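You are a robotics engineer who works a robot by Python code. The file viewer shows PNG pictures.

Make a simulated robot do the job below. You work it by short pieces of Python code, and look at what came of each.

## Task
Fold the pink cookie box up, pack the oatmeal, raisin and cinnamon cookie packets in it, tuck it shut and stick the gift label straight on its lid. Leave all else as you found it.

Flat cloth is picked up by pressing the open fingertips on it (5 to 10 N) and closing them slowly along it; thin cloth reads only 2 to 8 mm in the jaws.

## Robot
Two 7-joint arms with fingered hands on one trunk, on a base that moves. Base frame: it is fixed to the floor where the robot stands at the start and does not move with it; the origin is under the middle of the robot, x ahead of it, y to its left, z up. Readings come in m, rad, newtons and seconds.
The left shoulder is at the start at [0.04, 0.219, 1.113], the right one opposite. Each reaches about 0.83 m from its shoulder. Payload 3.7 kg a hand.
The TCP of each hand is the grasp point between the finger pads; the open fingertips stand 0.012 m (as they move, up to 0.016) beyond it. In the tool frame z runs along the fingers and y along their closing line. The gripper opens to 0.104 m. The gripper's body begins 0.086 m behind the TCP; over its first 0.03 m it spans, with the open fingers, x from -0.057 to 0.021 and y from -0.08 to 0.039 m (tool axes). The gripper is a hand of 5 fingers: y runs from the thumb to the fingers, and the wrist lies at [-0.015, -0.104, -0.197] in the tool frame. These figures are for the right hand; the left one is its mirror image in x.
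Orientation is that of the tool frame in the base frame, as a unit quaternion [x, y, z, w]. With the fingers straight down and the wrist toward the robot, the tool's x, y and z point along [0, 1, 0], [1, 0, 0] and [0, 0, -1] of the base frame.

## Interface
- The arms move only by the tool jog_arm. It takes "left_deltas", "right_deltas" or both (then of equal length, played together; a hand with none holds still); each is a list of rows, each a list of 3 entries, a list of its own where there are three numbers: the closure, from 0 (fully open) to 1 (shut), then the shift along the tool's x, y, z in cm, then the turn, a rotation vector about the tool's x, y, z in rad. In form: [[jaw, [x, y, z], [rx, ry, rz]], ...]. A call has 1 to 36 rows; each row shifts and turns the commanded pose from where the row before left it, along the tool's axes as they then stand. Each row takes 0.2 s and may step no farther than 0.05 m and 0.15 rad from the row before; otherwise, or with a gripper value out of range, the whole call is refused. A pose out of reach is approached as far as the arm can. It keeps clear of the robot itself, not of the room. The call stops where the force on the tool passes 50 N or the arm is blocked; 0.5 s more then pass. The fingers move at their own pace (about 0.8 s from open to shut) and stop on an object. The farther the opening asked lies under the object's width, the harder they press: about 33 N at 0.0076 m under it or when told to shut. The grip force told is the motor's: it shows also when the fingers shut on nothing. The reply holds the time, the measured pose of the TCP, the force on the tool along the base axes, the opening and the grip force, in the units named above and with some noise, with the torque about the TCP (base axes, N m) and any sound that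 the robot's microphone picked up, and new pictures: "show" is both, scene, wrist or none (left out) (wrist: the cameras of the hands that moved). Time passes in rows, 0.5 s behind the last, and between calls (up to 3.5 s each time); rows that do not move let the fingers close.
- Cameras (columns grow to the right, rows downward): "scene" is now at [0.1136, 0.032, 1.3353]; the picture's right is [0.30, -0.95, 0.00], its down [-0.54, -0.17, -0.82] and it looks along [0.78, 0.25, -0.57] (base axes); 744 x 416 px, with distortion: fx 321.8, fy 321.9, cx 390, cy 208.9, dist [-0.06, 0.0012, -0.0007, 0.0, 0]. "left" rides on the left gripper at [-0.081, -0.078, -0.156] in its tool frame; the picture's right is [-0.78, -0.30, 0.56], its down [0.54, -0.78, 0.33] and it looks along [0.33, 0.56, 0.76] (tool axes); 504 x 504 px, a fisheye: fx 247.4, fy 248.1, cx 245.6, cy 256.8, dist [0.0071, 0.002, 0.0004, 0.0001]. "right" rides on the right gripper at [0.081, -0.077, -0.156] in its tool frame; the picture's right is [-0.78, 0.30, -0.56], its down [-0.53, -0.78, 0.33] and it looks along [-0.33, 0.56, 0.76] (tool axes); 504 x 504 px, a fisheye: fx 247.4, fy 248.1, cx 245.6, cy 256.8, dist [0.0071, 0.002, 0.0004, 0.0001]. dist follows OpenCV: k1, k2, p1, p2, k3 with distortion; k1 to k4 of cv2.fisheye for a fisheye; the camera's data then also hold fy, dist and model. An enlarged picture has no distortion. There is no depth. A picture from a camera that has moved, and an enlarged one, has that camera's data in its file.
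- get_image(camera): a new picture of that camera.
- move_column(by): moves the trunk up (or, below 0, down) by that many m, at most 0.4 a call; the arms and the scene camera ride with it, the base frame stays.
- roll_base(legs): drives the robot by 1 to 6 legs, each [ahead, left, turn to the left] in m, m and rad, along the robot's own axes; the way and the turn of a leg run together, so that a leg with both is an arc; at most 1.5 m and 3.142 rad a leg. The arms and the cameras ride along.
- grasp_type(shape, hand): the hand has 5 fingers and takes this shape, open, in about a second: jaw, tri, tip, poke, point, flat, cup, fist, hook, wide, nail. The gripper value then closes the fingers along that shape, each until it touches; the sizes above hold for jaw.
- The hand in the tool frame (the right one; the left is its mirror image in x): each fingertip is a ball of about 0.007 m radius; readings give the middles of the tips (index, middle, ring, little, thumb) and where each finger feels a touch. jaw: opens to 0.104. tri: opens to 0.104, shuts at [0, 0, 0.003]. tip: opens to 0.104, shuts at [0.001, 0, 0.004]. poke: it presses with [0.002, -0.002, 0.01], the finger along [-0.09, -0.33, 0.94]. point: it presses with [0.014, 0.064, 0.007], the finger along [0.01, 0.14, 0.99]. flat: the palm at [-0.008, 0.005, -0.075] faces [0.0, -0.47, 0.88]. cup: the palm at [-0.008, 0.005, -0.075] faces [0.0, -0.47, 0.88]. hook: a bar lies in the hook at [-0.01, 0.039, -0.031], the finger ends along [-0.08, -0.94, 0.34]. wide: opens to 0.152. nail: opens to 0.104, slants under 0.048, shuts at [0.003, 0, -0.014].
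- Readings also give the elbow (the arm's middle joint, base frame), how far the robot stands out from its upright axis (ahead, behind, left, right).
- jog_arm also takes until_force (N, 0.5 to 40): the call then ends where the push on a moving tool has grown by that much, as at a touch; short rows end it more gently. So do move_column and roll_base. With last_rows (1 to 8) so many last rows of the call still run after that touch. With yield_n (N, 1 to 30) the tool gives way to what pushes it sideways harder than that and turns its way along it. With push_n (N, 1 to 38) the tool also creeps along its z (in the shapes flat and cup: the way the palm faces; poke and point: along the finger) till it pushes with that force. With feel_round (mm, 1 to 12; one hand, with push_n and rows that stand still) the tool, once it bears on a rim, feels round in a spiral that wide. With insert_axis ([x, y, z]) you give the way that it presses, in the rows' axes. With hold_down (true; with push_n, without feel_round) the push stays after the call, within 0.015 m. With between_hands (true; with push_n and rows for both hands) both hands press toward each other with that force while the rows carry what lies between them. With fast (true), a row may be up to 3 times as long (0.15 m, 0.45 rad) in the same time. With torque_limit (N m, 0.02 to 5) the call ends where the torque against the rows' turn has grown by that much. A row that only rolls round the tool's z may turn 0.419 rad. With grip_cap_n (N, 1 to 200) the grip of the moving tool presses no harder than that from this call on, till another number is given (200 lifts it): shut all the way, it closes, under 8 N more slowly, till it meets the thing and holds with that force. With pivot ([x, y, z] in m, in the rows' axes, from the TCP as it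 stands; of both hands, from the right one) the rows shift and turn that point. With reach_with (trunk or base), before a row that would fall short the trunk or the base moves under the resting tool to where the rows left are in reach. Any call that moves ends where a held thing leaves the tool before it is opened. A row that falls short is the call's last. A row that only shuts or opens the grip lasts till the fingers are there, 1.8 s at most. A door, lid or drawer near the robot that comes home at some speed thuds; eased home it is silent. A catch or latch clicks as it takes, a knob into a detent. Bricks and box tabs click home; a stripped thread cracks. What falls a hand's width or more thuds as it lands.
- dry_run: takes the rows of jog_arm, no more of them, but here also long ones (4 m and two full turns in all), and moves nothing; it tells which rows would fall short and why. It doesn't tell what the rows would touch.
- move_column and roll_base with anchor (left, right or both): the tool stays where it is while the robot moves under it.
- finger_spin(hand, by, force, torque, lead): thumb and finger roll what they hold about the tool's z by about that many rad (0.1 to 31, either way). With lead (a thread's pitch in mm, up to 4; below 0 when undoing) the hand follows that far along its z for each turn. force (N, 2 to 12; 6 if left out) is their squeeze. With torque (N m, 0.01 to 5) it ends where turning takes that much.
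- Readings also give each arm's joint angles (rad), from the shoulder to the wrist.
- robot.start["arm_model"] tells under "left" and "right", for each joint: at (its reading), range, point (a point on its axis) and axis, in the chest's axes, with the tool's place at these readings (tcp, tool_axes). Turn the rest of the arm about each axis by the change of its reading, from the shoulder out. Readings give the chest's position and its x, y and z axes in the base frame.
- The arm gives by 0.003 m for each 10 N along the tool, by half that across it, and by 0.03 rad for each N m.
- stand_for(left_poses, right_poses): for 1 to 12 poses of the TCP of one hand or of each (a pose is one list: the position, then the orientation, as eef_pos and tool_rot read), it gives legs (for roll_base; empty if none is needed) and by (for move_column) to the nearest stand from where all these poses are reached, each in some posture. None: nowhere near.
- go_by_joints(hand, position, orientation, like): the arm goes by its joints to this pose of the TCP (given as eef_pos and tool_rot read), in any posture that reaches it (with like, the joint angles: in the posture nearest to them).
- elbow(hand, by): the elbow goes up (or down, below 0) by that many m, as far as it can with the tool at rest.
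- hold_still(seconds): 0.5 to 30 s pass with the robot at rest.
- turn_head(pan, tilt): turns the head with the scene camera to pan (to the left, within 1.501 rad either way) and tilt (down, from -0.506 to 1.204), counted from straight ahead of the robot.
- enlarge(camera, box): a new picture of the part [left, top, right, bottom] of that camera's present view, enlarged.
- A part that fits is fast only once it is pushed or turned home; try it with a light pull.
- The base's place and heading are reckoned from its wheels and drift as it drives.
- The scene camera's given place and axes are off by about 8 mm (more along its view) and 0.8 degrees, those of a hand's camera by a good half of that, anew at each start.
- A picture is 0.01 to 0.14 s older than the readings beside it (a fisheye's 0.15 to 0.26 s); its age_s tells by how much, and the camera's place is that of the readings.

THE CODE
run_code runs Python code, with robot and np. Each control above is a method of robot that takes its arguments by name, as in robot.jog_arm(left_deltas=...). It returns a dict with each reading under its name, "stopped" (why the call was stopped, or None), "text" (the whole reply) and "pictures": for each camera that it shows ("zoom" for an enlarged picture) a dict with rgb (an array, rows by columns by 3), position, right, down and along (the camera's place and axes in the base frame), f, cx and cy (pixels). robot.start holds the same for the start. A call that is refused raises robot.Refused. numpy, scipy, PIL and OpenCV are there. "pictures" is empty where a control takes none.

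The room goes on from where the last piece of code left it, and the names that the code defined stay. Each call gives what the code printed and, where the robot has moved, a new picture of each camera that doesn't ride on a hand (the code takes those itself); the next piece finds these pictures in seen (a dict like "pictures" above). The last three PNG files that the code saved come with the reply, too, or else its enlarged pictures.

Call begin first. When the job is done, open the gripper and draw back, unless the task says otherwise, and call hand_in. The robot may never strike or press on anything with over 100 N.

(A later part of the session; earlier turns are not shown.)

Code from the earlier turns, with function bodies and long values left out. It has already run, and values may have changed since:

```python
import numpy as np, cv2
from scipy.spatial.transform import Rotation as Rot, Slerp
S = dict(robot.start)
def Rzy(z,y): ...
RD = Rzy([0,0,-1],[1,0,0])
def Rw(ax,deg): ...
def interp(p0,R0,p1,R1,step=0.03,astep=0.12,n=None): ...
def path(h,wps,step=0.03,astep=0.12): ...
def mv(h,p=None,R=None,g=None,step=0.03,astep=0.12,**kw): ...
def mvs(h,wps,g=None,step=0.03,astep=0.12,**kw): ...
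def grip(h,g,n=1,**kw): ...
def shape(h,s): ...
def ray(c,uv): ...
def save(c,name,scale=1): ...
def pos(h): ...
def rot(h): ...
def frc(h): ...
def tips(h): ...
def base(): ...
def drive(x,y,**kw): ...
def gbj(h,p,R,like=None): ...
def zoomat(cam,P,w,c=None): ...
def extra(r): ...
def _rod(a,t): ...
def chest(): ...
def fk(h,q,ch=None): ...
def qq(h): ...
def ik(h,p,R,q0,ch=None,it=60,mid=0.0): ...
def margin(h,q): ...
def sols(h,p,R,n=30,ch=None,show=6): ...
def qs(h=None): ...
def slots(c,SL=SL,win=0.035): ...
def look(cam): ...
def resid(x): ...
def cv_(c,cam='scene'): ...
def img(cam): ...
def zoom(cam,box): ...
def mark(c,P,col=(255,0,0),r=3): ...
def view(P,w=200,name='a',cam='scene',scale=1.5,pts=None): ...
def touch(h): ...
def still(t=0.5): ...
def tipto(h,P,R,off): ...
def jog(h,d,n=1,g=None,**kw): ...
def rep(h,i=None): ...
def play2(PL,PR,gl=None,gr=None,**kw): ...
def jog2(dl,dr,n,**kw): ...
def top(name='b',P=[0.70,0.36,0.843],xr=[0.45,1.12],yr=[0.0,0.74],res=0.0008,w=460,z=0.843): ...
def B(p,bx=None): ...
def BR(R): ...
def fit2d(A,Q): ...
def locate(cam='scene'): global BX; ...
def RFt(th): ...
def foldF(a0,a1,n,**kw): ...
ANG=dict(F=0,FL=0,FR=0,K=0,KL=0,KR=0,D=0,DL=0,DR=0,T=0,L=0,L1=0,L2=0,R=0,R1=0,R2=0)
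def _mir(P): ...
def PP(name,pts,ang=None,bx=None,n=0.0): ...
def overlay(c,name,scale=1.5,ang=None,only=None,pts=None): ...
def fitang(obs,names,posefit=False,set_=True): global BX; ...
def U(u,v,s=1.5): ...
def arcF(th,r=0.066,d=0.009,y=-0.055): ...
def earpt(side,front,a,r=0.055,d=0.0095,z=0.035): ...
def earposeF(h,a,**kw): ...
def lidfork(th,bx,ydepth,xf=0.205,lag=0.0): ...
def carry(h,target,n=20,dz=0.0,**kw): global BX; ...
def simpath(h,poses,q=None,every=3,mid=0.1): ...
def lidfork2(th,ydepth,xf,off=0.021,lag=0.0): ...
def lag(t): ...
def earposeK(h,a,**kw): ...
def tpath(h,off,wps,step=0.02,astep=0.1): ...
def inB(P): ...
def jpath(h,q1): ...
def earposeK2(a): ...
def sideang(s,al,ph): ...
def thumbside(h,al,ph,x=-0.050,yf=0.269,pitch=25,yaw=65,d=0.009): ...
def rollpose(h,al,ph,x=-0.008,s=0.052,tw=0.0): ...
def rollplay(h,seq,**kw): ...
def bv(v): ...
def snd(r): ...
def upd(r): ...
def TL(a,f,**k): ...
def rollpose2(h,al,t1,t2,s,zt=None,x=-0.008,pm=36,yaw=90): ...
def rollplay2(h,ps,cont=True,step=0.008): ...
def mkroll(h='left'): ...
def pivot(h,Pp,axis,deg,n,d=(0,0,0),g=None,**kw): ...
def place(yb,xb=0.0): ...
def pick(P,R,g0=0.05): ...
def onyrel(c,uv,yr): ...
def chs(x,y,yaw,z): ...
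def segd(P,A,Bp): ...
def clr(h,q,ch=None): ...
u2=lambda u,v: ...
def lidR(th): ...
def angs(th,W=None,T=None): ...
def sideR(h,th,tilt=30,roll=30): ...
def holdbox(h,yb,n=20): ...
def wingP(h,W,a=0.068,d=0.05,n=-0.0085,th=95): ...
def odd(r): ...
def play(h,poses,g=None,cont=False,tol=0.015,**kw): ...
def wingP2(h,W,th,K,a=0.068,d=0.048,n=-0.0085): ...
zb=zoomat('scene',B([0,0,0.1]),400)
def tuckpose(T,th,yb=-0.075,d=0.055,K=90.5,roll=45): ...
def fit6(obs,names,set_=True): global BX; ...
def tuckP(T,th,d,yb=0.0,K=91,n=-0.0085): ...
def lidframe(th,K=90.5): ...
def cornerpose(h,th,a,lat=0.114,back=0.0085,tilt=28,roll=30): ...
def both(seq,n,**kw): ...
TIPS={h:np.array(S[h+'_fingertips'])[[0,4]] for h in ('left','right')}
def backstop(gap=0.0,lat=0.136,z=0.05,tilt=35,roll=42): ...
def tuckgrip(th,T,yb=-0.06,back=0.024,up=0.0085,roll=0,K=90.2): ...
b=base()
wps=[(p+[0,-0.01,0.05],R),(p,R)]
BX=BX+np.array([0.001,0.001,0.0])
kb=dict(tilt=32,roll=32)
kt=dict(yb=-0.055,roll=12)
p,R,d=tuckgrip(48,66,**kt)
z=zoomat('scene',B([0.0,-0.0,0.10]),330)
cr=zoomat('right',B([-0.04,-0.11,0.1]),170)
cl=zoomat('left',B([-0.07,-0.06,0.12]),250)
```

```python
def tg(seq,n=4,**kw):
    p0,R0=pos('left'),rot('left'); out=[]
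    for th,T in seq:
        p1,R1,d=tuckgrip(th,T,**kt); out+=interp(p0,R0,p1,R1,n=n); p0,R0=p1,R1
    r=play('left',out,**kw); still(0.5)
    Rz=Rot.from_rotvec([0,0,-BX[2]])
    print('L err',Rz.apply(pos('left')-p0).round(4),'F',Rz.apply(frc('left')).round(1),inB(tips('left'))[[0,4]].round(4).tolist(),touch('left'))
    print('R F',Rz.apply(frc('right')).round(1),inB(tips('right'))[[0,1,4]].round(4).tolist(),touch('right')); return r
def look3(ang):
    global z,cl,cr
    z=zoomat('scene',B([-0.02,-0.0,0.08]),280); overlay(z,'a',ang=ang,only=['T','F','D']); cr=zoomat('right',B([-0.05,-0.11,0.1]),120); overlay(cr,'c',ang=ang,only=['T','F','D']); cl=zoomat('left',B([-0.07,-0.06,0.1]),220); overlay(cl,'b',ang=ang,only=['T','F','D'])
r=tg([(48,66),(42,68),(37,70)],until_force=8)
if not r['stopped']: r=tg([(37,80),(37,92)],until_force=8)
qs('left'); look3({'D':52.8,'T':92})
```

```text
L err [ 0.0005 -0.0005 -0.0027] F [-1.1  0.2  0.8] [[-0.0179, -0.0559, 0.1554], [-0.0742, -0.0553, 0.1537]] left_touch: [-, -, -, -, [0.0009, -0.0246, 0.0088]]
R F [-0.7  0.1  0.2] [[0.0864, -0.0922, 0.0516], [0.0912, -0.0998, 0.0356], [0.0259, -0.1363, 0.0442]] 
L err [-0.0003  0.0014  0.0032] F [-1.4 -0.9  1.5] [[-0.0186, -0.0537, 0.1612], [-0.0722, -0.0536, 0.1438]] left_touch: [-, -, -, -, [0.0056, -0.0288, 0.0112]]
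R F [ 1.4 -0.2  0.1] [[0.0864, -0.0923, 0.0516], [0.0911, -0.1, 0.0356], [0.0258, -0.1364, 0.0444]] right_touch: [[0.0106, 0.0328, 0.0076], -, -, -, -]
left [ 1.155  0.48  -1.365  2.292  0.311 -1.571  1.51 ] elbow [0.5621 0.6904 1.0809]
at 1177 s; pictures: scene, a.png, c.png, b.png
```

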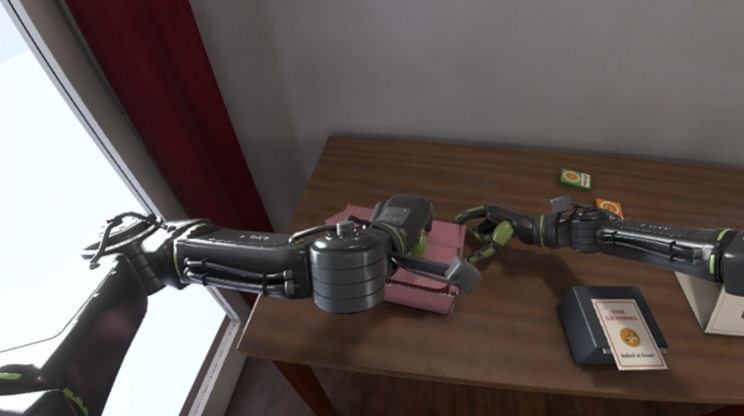

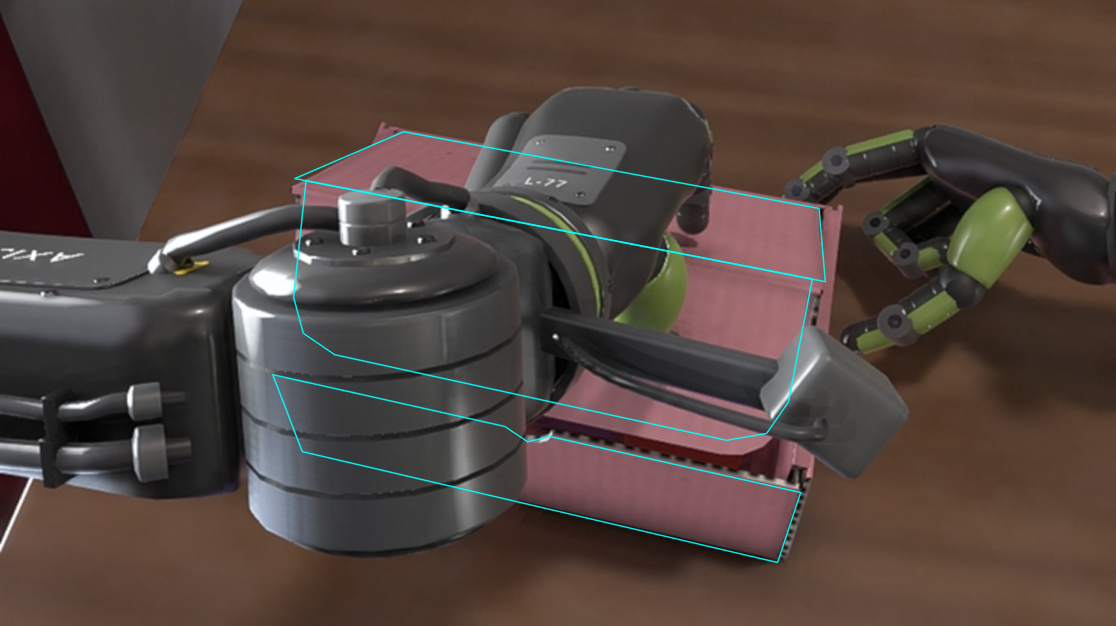

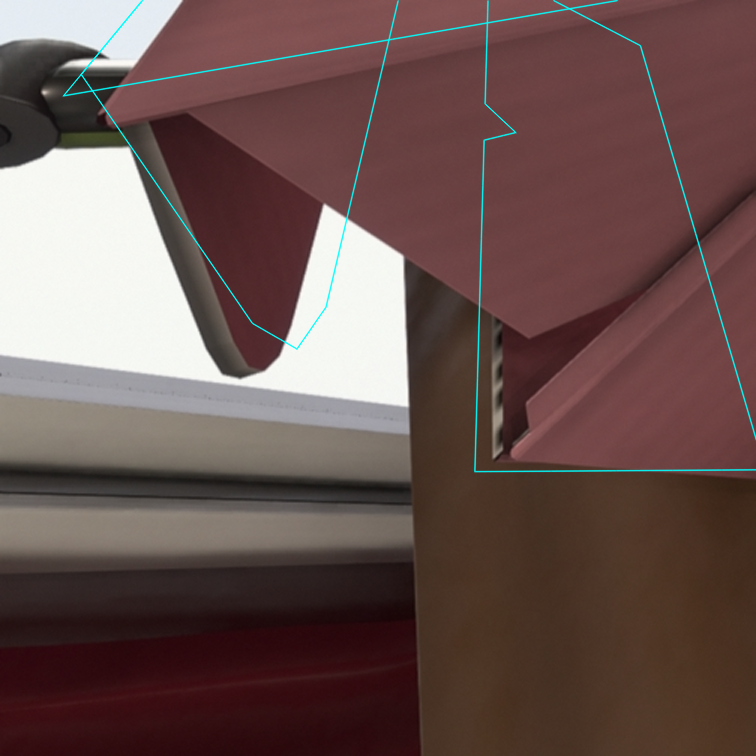

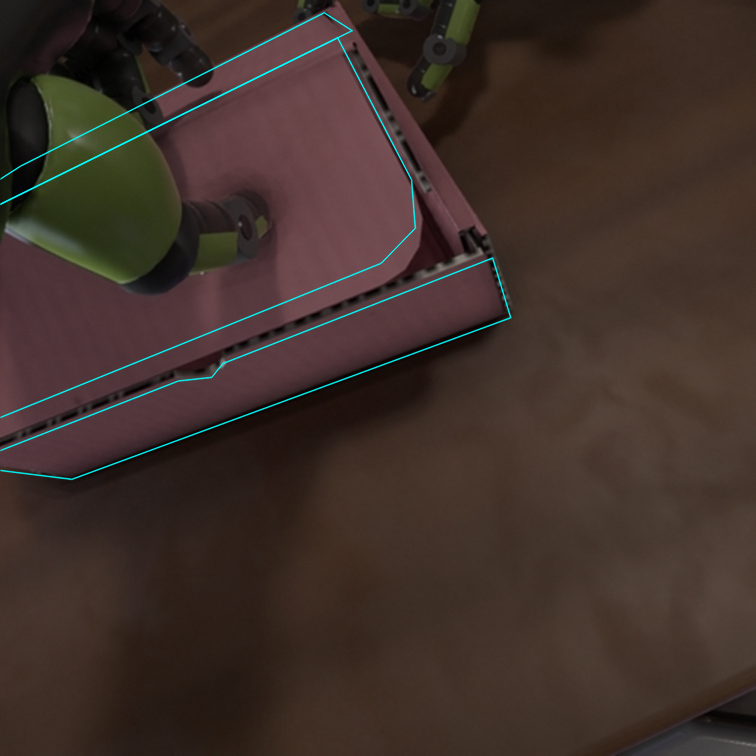

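```python
def xz(obs):
    Rz=Rot.from_rotvec([0,0,-BX[2]]); A=np.zeros((2,2)); b=np.zeros(2)
    for c,uv in obs:
        o=inB(c['position'])[[0,2]]; d=Rz.apply(ray(c,U(*uv))[0])[[0,2]]; d/=np.linalg.norm(d); M=np.eye(2)-np.outer(d,d); A+=M; b+=M@o
    return np.linalg.solve(A,b)
tp=xz([(cr,(306,260)),(cl,(300,318))]); ft=xz([(cr,(499,400)),(cl,(400,284))]); cz=xz([(cr,(140,62)),(cl,(300,68))])
print('tip',tp,'F top',ft,'crease',cz)
print('tip(z)',xz([(cr,(306,260)),(z,(680,446))]),'F(z)',xz([(cr,(499,400)),(z,(700,466))]))
Hh=np.array([ft[0]+0.1592,0.0765]); print('radius tip',np.linalg.norm(tp-Hh),'lid',np.linalg.norm(cz-Hh),'theta',np.degrees(np.arctan2(cz[1]-Hh[1],Hh[0]-cz[0])),'tuck len',np.linalg.norm(tp-cz),'dir',np.degrees(np.arctan2(tp[1]-cz[1],cz[0]-tp[0])))
print(inB(cl['position']),inB(cr['position']))
```

```text
tip [-0.0918  0.1073] F top [-0.0792  0.0746] crease [-0.0436  0.162 ]
tip(z) [-0.0924  0.107 ] F(z) [-0.08    0.0739]
radius tip 0.17450704228997782 lid 0.15023292391533005 theta 34.69200749153674 tuck len 0.07289693146032837 dir -48.57277602133866
[-0.1712 -0.0989  0.2876] [ 0.0412 -0.2336  0.1874]
at 1177 s; pictures: none, as the robot has not moved
```

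```python
BX[:2]+=bv([0.0035,0,0])[:2]
def thumbto(seq,n=4,**kw):
    wp=[]
    for th,T,d in seq:
        wp.append((tuckP(T,th,d,yb=-0.055,K=90.2,n=-0.0095),tuckgrip(th,min(T,98),**kt)[1]))
    off=np.array(S['left_fingertips'])[4]
    r=play('left',tpath('left',off,wp,step=0.003),**kw); still(0.5); Rz=Rot.from_rotvec([0,0,-BX[2]])
    print('want',inB(wp[-1][0]),'L F',Rz.apply(frc('left')).round(1),inB(tips('left'))[[0,4]].round(4).tolist(),touch('left'))
    print('R F',Rz.apply(frc('right')).round(1),inB(tips('right'))[[0,1,4]].round(4).tolist(),touch('right')); return r
thumbto([(34.5,92,0.034),(34,101,0.035)],until_force=10)
look3({'D':55.8,'T':101})
```

```text
want [-0.0697 -0.055   0.1313] L F [-3.   0.2  2.6] [[-0.0204, -0.0544, 0.1556], [-0.0715, -0.054, 0.1313]] left_touch: [-, -, -, -, [0.0026, -0.0281, 0.0085]]
R F [ 2.3 -0.2 -0.4] [[0.0842, -0.0913, 0.0512], [0.088, -0.1, 0.0358], [0.0227, -0.1364, 0.0446]] right_touch: [[0.0093, 0.033, 0.0058], -, -, -, -]
at 1179 s; pictures: scene, a.png, c.png, b.png
```

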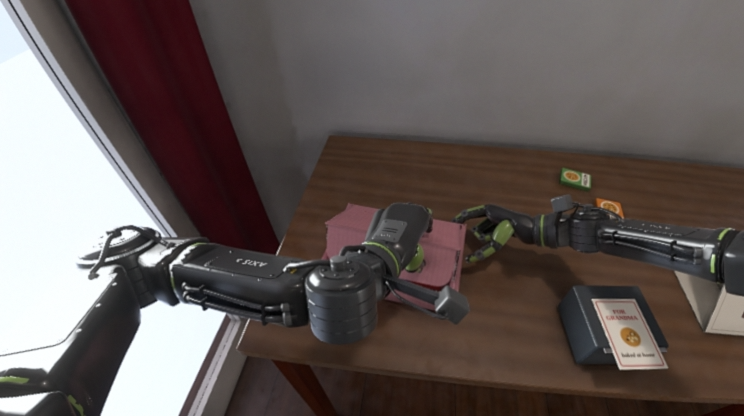

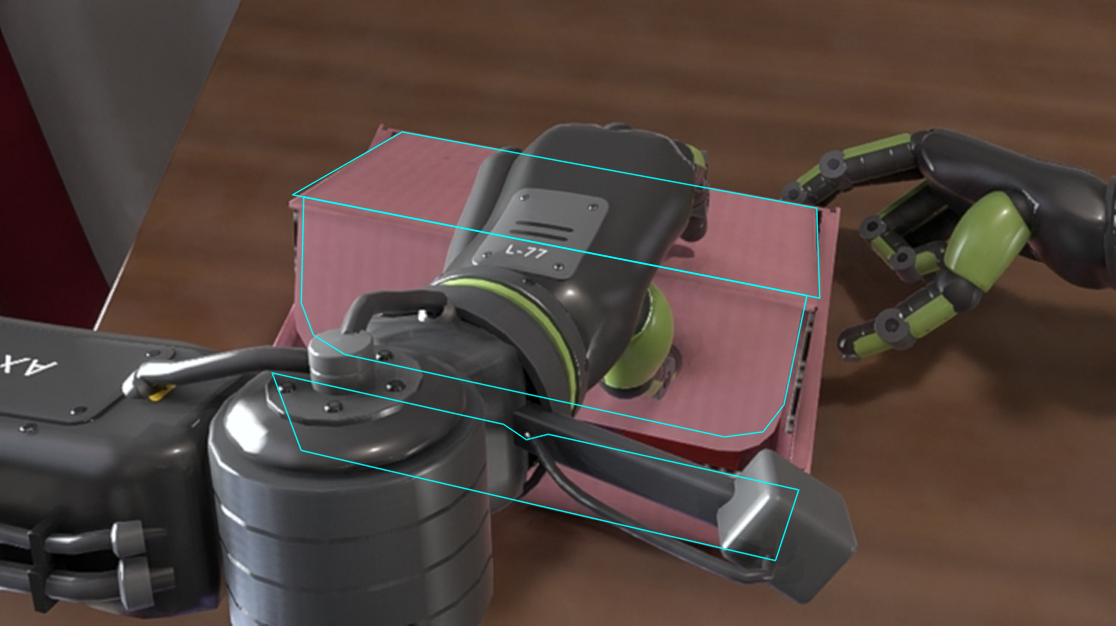

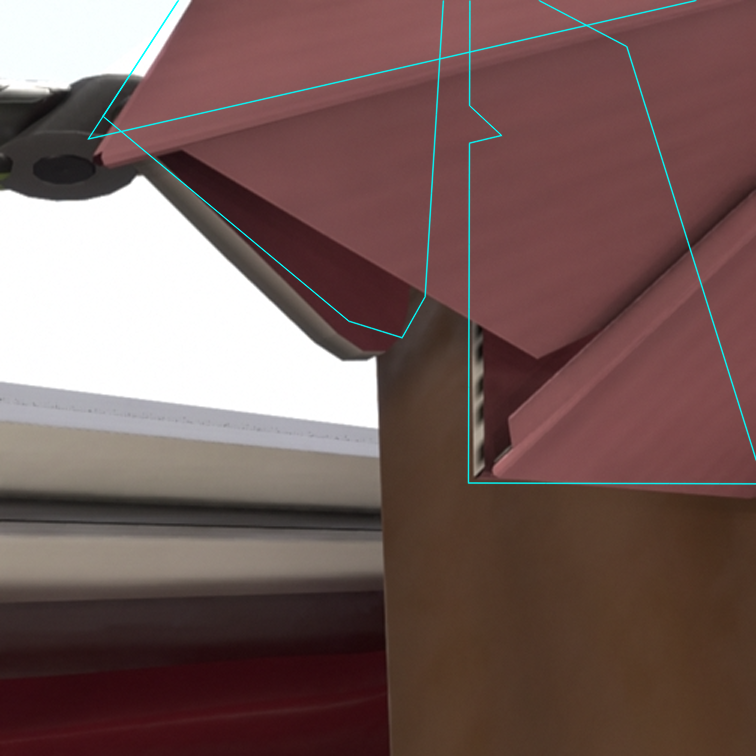

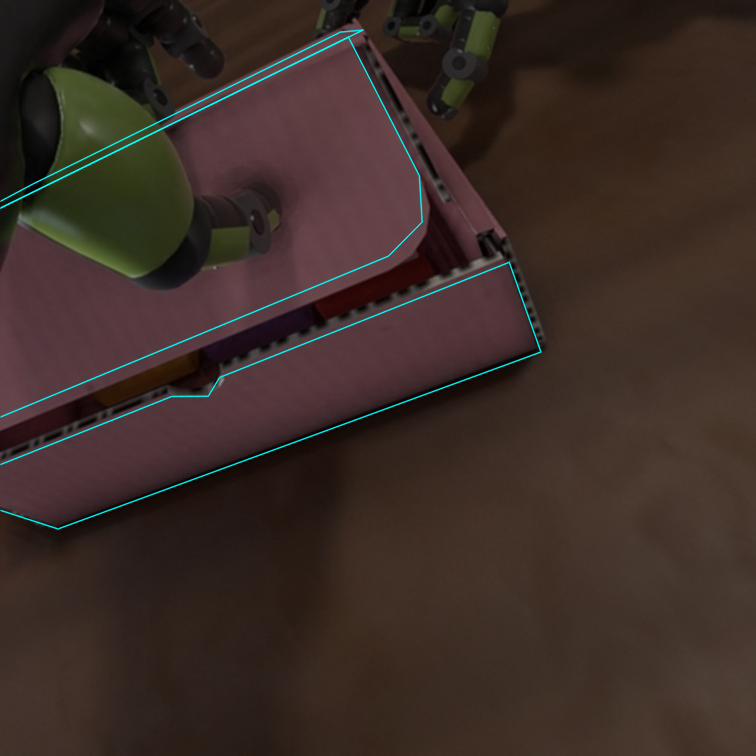

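```python
def clear(tpo,fto):
    tp=xz(tpo); ft=xz(fto); Hh=np.array([ft[0]+0.1592,0.0765])
    print('tip',tp,'F top',ft,'radius tip %.4f (wall mid 0.1592)'%np.linalg.norm(tp-Hh),'tip above rim %.4f'%(tp[1]-ft[1]))
clear([(cr,(410,300)),(cl,(300,304))],[(cr,(479,400)),(cl,(400,298))])
zz=zoomat('right',B([-0.077,-0.09,0.085]),50); save(zz,'c',1.5)
```

```text
tip [-0.0797  0.0924] F top [-0.0807  0.076 ] radius tip 0.1589 (wall mid 0.1592) tip above rim 0.0164
at 1179 s; pictures: c.png
```

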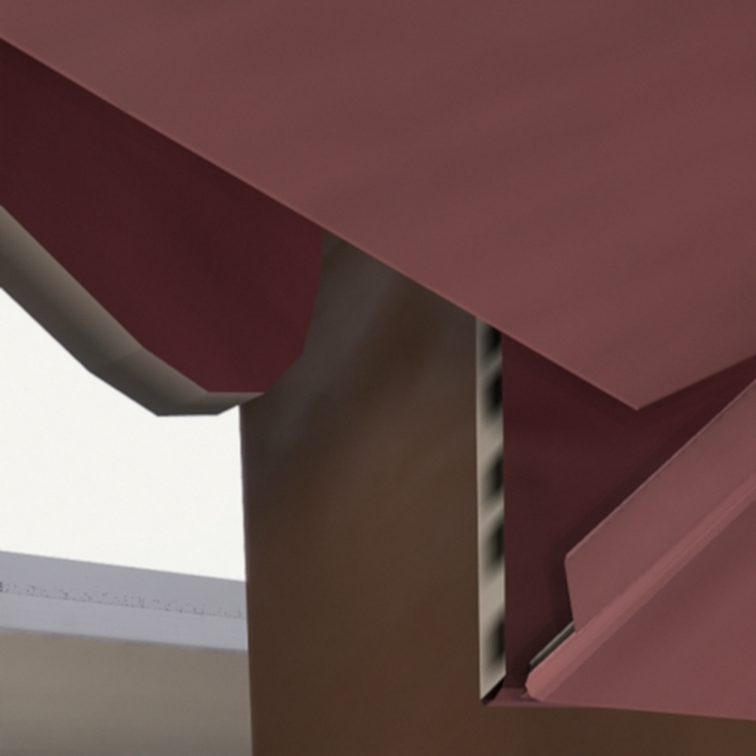

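```python
Hh=np.array([0.0785,0.0765])
def thumbarc(dr,dang,n=6,rotf=1.0,**kw):
    off=np.array(S['left_fingertips'])[4]; t=inB(tips('left')[4]); r0=np.hypot(Hh[0]-t[0],t[2]-Hh[1]); a0=np.arctan2(t[2]-Hh[1],Hh[0]-t[0]); R0=rot('left'); wp=[]
    for s_ in np.linspace(0,1,n+1)[1:]:
        r_=r0+dr*s_; a=a0+np.radians(dang)*s_
        R=Rw(bv([0,1,0]),dang*s_*rotf)*R0; wp.append((B([Hh[0]-r_*np.cos(a),t[1],Hh[1]+r_*np.sin(a)])-R.apply(off),R))
    r=play('left',wp,**kw); still(0.5); Rz=Rot.from_rotvec([0,0,-BX[2]]); t=inB(tips('left')[4])
    print('r %.4f -> %.4f, ang %.1f -> %.1f'%(r0,np.hypot(Hh[0]-t[0],t[2]-Hh[1]),np.degrees(a0),np.degrees(np.arctan2(t[2]-Hh[1],Hh[0]-t[0]))),'L F',Rz.apply(frc('left')).round(1),touch('left'),'R F',Rz.apply(frc('right')).round(1)); return r
thumbarc(-0.004,-4.0,rotf=0.5,until_force=8); qs('left')
cr=zoomat('right',B([-0.07,-0.10,0.085]),70); save(cr,'c',1.5); cl=zoomat('left',B([-0.075,-0.07,0.085]),150); save(cl,'b',1.5)
```

```text
r 0.1597 -> 0.1543, ang 20.1 -> 16.7 L F [-4.8  0.8  2.3] left_touch: [-, -, -, -, [0.0007, -0.0233, 0.0073]] R F [ 3.1 -0.1  0.2]
left [ 1.073  0.515 -1.487  2.306 -0.012 -1.484  1.557] elbow [0.5463 0.6969 1.0582]
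at 1181 s; pictures: scene, c.png, b.png
```

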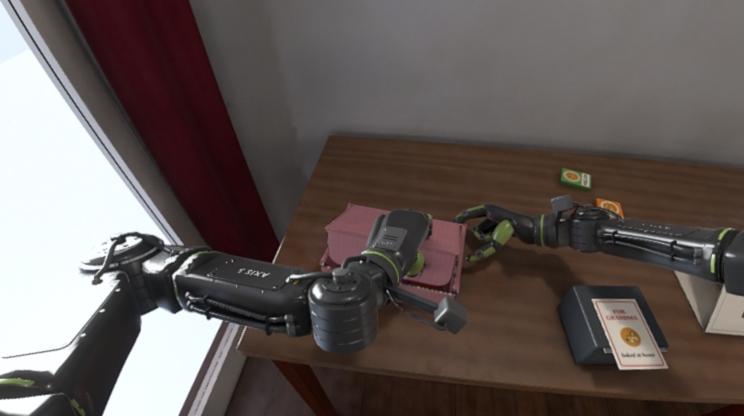

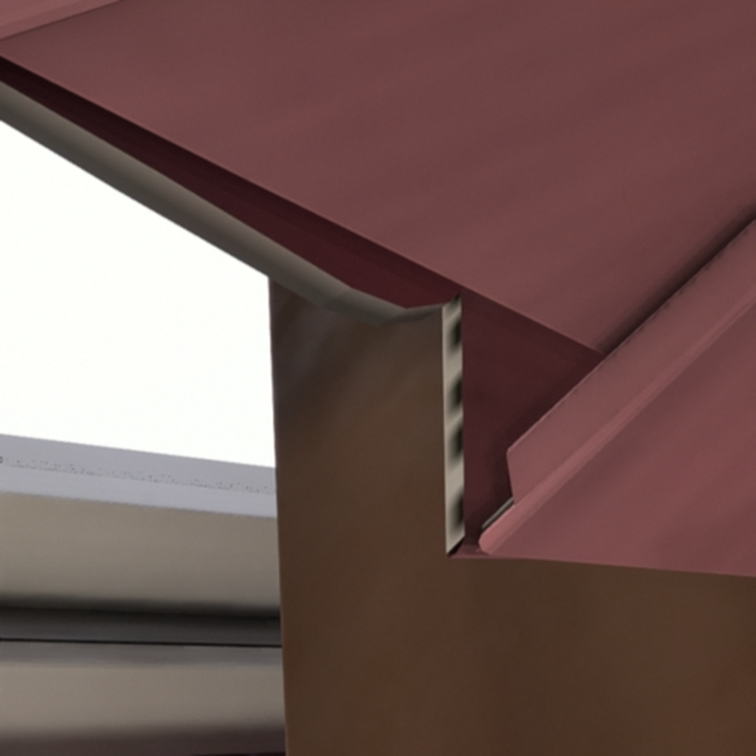

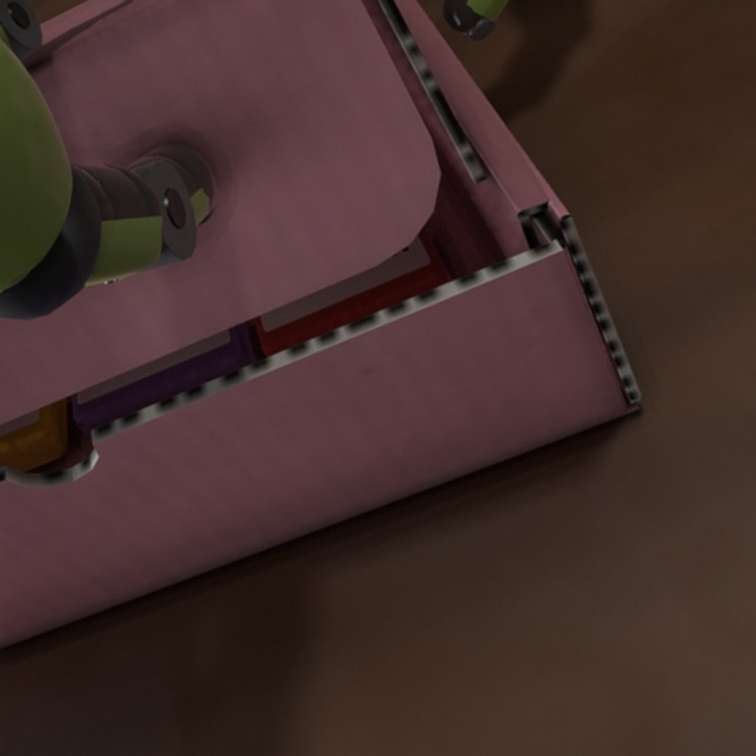

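```python
clear([(cr,(440,306)),(cl,(300,290))],[(cr,(453,400)),(cl,(400,313))])
thumbarc(0.002,-10.0,n=10,rotf=0.3,until_force=8); qs('left'); print(inB(tips('left'))[[0,4]])
cr=zoomat('right',B([-0.06,-0.10,0.09]),110); save(cr,'c',1.5); cl=zoomat('left',B([-0.07,-0.06,0.085]),220); save(cl,'b',1.5)
```

```text
tip [-0.0732  0.0846] F top [-0.0806  0.0762] radius tip 0.1521 (wall mid 0.1592) tip above rim 0.0085
r 0.1543 -> 0.1572, ang 16.7 -> 6.1 L F [-2.6 -0.2  2.3] left_touch: [[0.0002, 0.0237, 0.0088], -, -, -, [-0.0005, -0.0239, 0.0073]] R F [ 3.8 -0.3 -0.4]
left [ 1.005  0.525 -1.576  2.292 -0.201 -1.456  1.613] elbow [0.5345 0.7055 1.041 ]
[[-0.0295 -0.0576  0.1219]
 [-0.0778 -0.0575  0.0933]]
at 1184 s; pictures: scene, c.png, b.png
```

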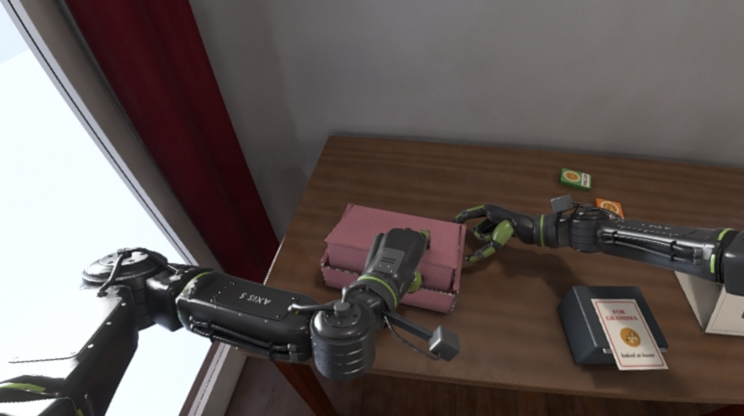

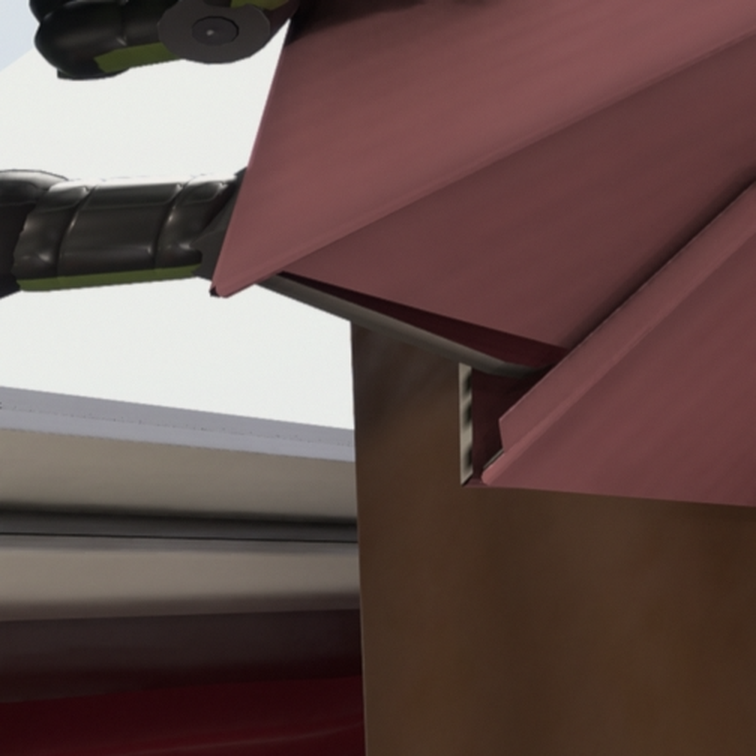

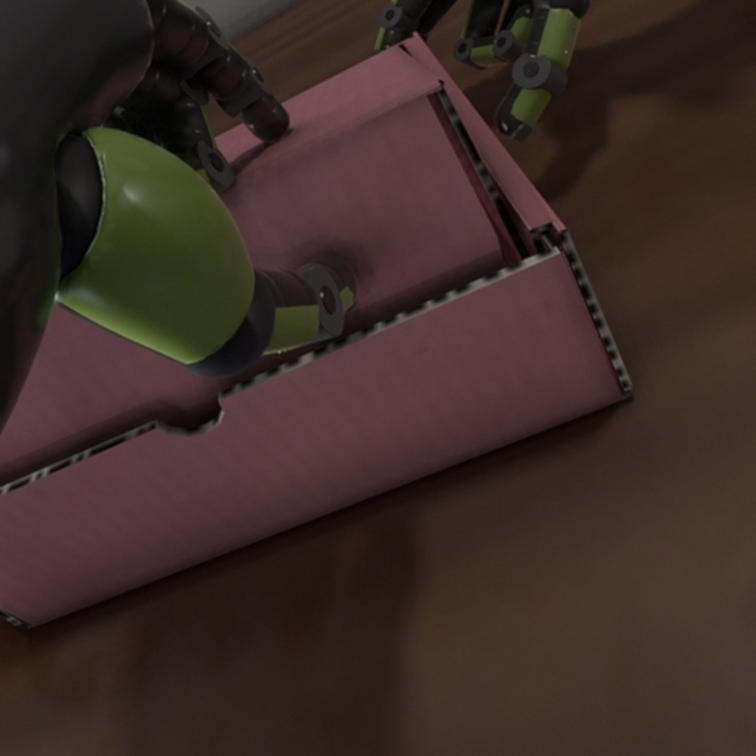

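```python
offI=np.array(S['left_fingertips'])[0]
def lidP(th,a,yb=-0.056,up=0.0085):
    t=np.radians(th); return B([Hh[0]-0.0015-a*np.cos(t)+up*np.sin(t),yb,Hh[1]+a*np.sin(t)+up*np.cos(t)])
Rf=tuckgrip(35,69,**kt)[1]; Rf=Rw(bv([0,1,0]),6)*Rf; print(Rf.as_matrix().round(2))
r=play('left',tpath('left',offI,[(lidP(17.5,0.118),Rf)],step=0.003,astep=0.06),until_force=10); still(0.5); rep('left'); rep('right'); print(inB(tips('left'))[[0,4]])
r=play('left',tpath('left',offI,[(lidP(th,0.120),Rf) for th in (14,10,6,3)],step=0.003),until_force=8); still(0.5); rep('left'); print(inB(tips('left'))[[0,4]])
cr=zoomat('right',B([-0.04,-0.10,0.08]),140); save(cr,'c',1.5); cl=zoomat('left',B([-0.07,-0.06,0.075]),220); save(cl,'b',1.5)
```

```text
[[ 0.09  0.99 -0.05]
 [ 0.97 -0.1  -0.2 ]
 [-0.21 -0.03 -0.98]]
left p [0.6949 0.3341 0.969 ] F [ 0.4 -0.2  2.7] tip [[0.7217, 0.3313, 0.9645], [0.6664, 0.3358, 0.9664]] left: [[0.0048, 0.0279, 0.0119], -, -, -, -]
right p [0.8012 0.2561 0.8886] F [ 0.3 -0.   0.5] tip [[0.8307, 0.2797, 0.8942], [0.7664, 0.2416, 0.8871]] 
[[-0.0306 -0.0526  0.1215]
 [-0.0861 -0.0539  0.1234]]
left p [0.6808 0.3311 0.9386] F [0.4 0.  1.2] tip [[0.7075, 0.3282, 0.9339], [0.6523, 0.333, 0.9361]] left: [[0.0046, 0.0292, 0.0118], -, -, -, -]
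[[-0.0443 -0.0572  0.0909]
 [-0.0998 -0.0581  0.0931]]
at 1191 s; pictures: scene, c.png, b.png
```

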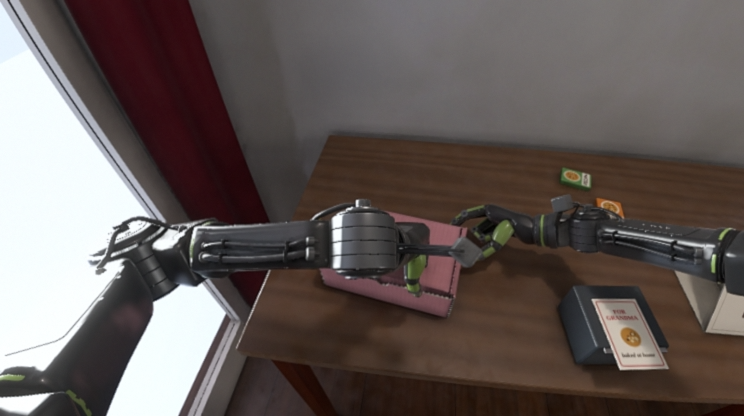

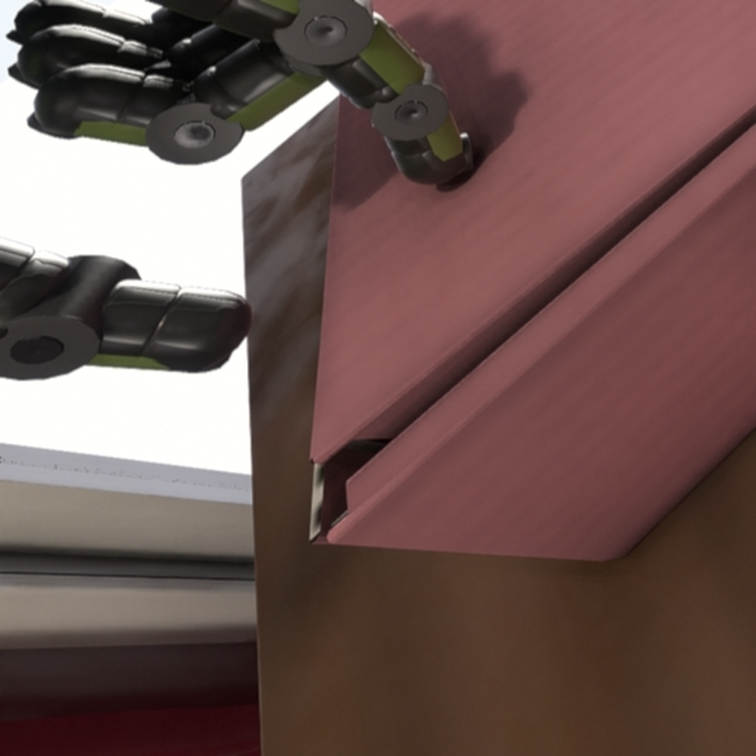

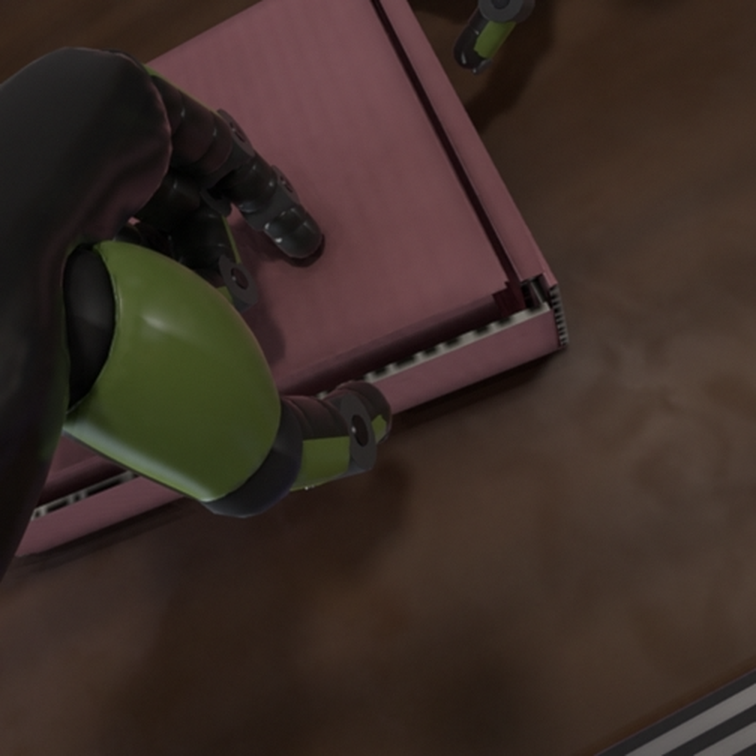

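```python
r=jog('left',[0,0,-0.013],9,until_force=5); still(0.5); rep('left'); print(inB(tips('left'))[[0,4]])
cr=zoomat('right',B([-0.04,-0.10,0.08]),140); save(cr,'a',1.5)
jog('left',[0,0,0.012],6); jog('left',[0,0,0.03],3); still(1.0); rep('left')
cr=zoomat('right',B([-0.04,-0.10,0.08]),140); save(cr,'c',1.5); cl=zoomat('left',B([-0.04,-0.03,0.075]),260); save(cl,'b',1.5)
```

```text
stopped: stopped in row 9 (left hand): the force on the tool changed by as much as was asked; the c
left p [0.682  0.3338 0.929 ] F [-1.1 -0.2  2.3] tip [[0.7101, 0.3298, 0.9242], [0.6534, 0.3356, 0.9265]] left: [[0.0048, 0.0289, 0.0111], -, -, -, -]
[[-0.0419 -0.0553  0.0812]
 [-0.0989 -0.0554  0.0835]]
left p [0.6798 0.3336 0.9695] F [-0.1 -0.7  0.4] tip [[0.7079, 0.3296, 0.9647], [0.6513, 0.3356, 0.967]]
at 1197 s; pictures: scene, a.png, c.png, b.png
```

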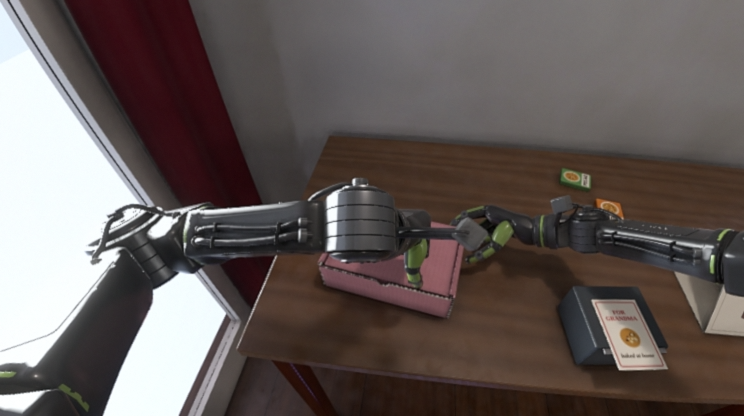

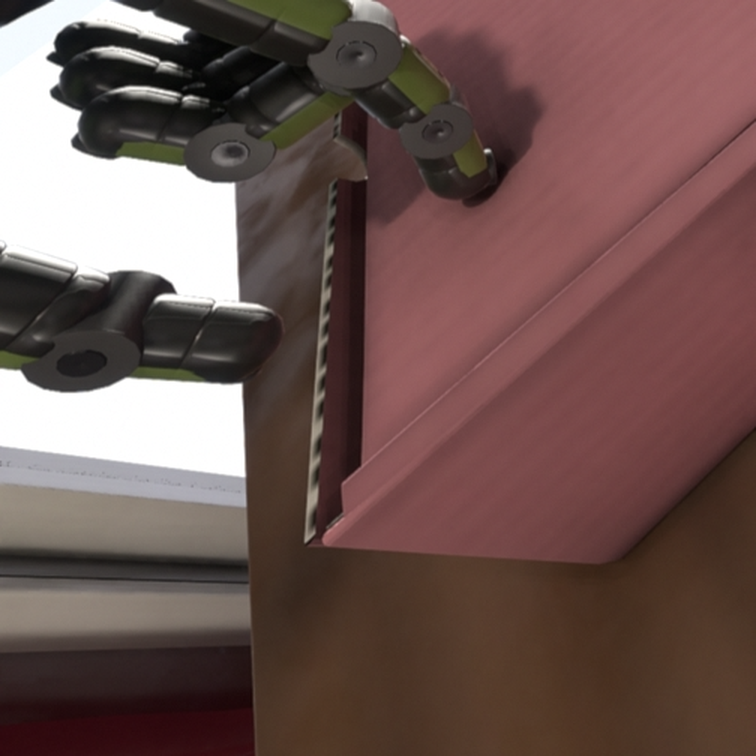

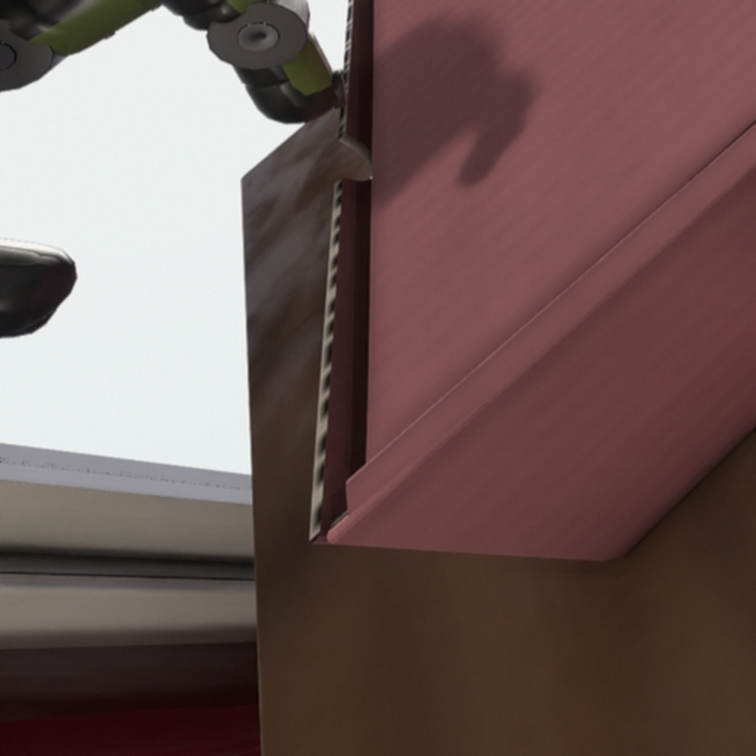

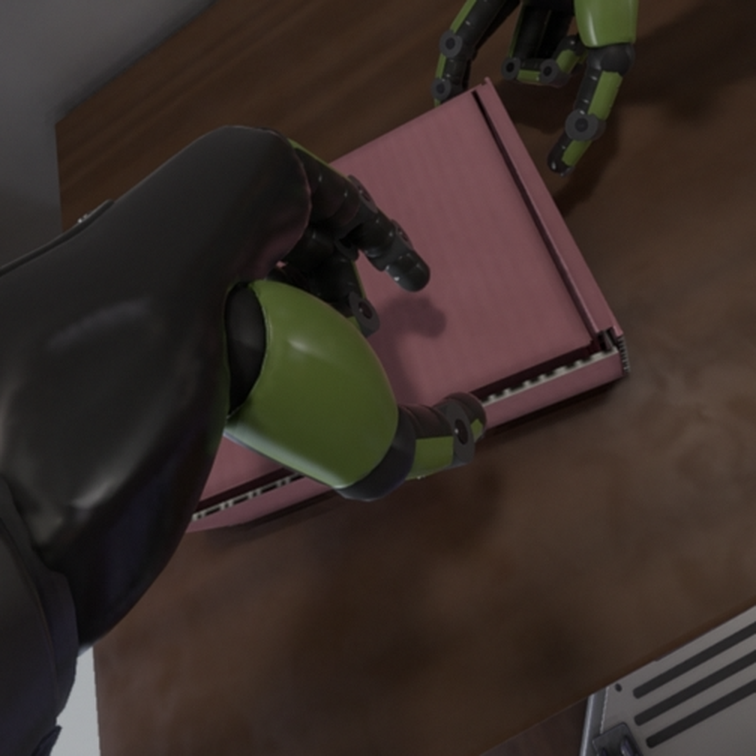

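```python
offT=np.array(S['left_fingertips'])[4]; Rt=tuckgrip(33,100,**kt)[1]
play('left',tpath('left',offT,[(B([-0.103,-0.06,0.11]),Rt),(B([-0.101,-0.06,0.068]),Rt)],step=0.01,astep=0.08),until_force=3); print(inB(tips('left'))[[0,4]]); qs('left')
r=play('left',tpath('left',offT,[(B([-0.076,-0.06,0.068]),Rt)],step=0.002),until_force=6); still(1.0); rep('left'); rep('right'); print(inB(tips('left'))[[0,4]])
cr=zoomat('right',B([-0.04,-0.10,0.08]),140); save(cr,'a',1.5)
play('left',tpath('left',offT,[(B([-0.10,-0.06,0.07]),Rt),(B([-0.105,-0.06,0.13]),Rt)],step=0.006)); still(1.0)
cr=zoomat('right',B([-0.04,-0.10,0.08]),140); save(cr,'c',1.5); cl=zoomat('left',B([-0.04,-0.03,0.075]),260); save(cl,'b',1.5)
```

```text
[[-0.0502 -0.061   0.0961]
 [-0.0997 -0.0607  0.0678]]
left [ 0.99   0.508 -1.674  2.304 -0.251 -1.511  1.677] elbow [0.534  0.695  1.0353]
left p [0.6972 0.3268 0.9301] F [-6.4  2.4 -0.4] tip [[0.7236, 0.3228, 0.9408], [0.6724, 0.3287, 0.9125]] left: [-, -, -, -, [0.0008, -0.025, 0.006]]
right p [0.8024 0.2543 0.8896] F [ 6.  -1.8 -0.3] tip [[0.8326, 0.2776, 0.8958], [0.7674, 0.2403, 0.8881]] right: [[0.0096, 0.0338, 0.0061], -, -, -, -]
[[-0.0278 -0.0609  0.0978]
 [-0.0793 -0.0603  0.0695]]
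at 1209 s; pictures: scene, a.png, c.png, b.png
```

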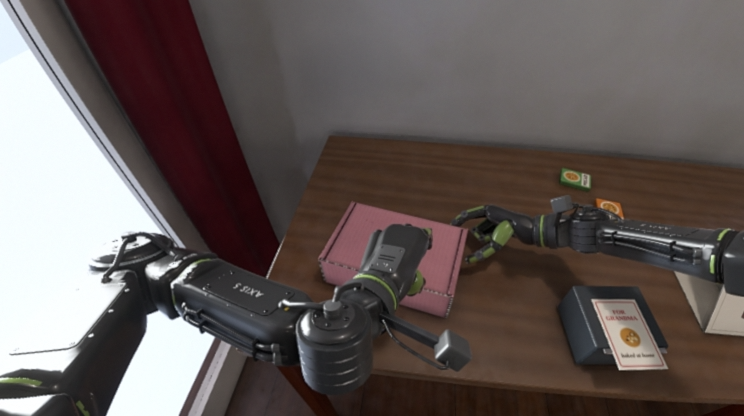

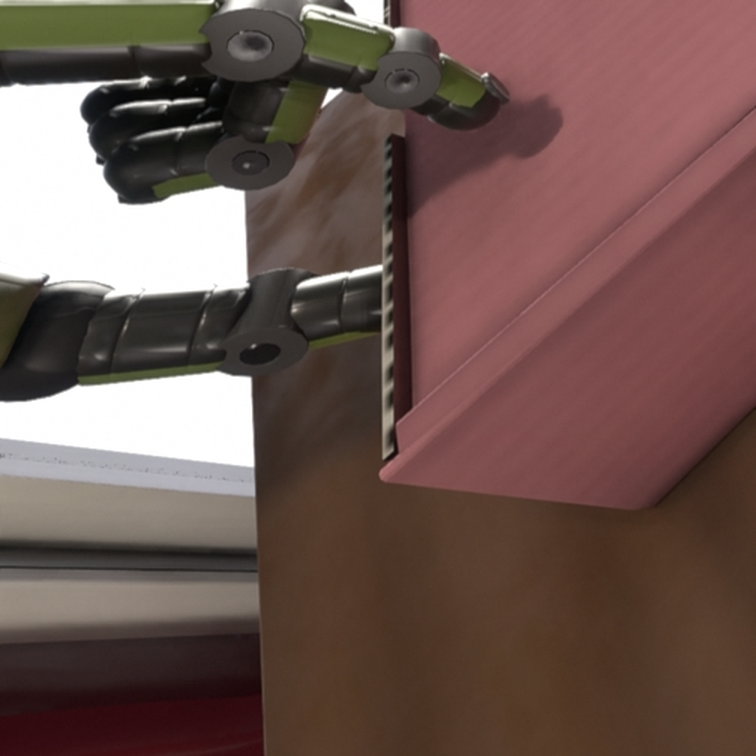

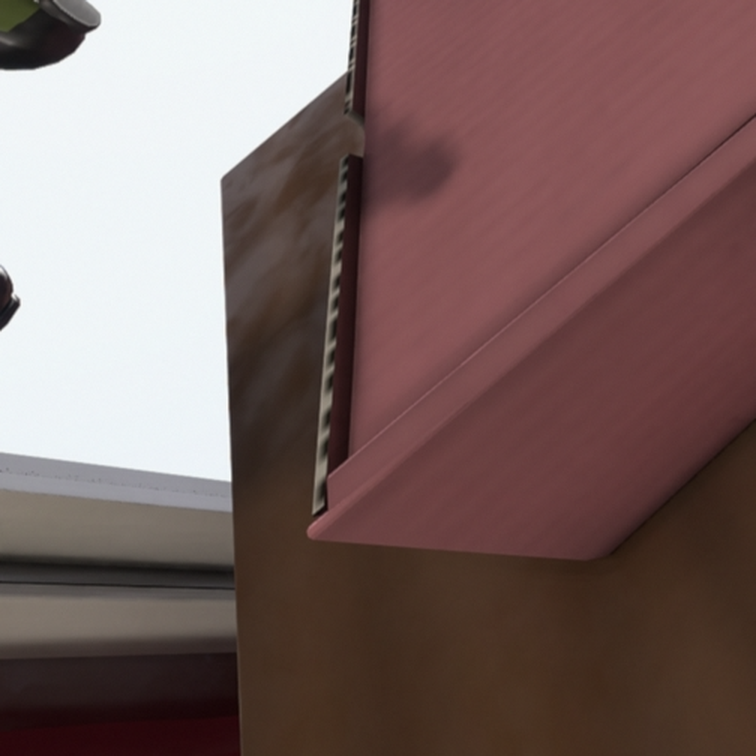

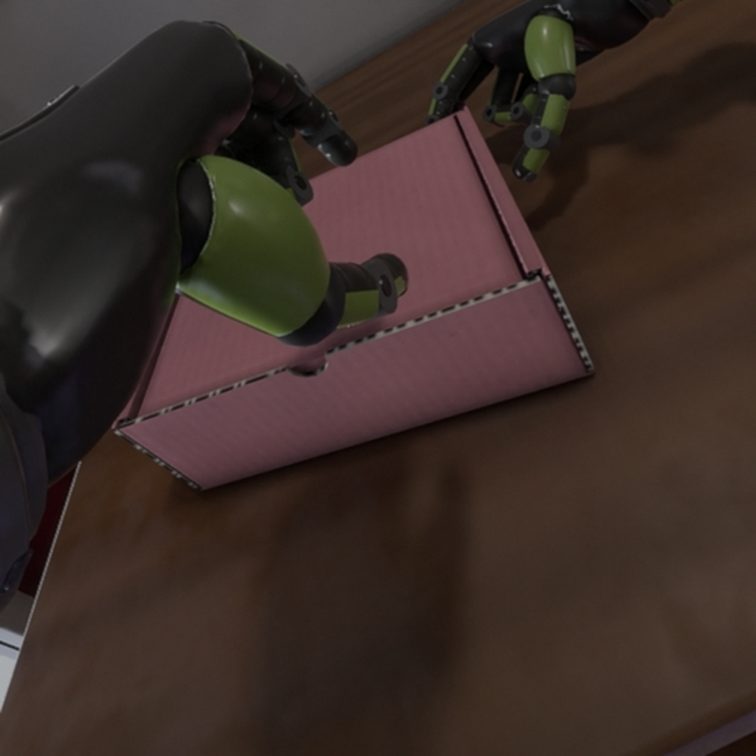

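```python
mvs('left',[(B([-0.06,-0.02,0.17]),BR(Rw('y',-10)*RD)),(B([-0.05,0.2,0.2]),Rw('z',-35)*RD)]); qs('left')
p,R=backstop(gap=0.02,lat=0.17,z=0.07,**kb); mv('right',p,R,step=0.015)
mvs('right',[(p+[-0.01,-0.02,0.08],R),([0.76,0.12,1.06],Rw('z',20)*RD)]); qs('right')
zb=zoomat('scene',B([0,0,0.05]),260); ANG.update(F=90,K=90,D=91,T=90,DL=90,DR=90); overlay(zb,'a',only=['F','D','L','R','L1','R1'])
zl=zoomat('scene',[0.64,0.0,0.9],170); save(zl,'b',1.5)
cr=img('right'); save(cr,'c',1.5)
```

```text
left [ 1.246  1.166 -1.026  2.004  1.454 -1.197  0.166] elbow [0.4284 0.8397 1.1615]
  | right hand out of reach, approached as far as the arm can: row 8 (row 8: joint 3, 7 at its end (1 is at the shoulder); short by 0.006 m and 0.052 rad)
Traceback (most recent call last):
  File "code189", line 4, in <module>
    mvs('right',[(p+[-0.01,-0.02,0.08],R),([0.76,0.12,1.06],Rw('z',20)*RD)]); qs('right')
    ~~~^^^^^^^^^^^^^^^^^^^^^^^^^^^^^^^^^^^^^^^^^^^^^^^^^^^^^^^^^^^^^^^^^^^^^
  File "code137", line 15, in play
    CMD.pop(h,None); raise RuntimeError('%s fell short by %.3f m %.2f rad; q=%s'%(h,e,ea,qq(h)))
                     ^^^^^^^^^^^^^^^^^^^^^^^^^^^^^^^^^^^^^^^^^^^^^^^^^^^^^^^^^^^^^^^^^^^^^^^^^^^
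RuntimeError: right fell short by 0.061 m 0.50 rad; q=[ 2.272  0.845 -2.583  1.738 -0.49   0.435  2.99 ]
at 1216 s; pictures: scene
```

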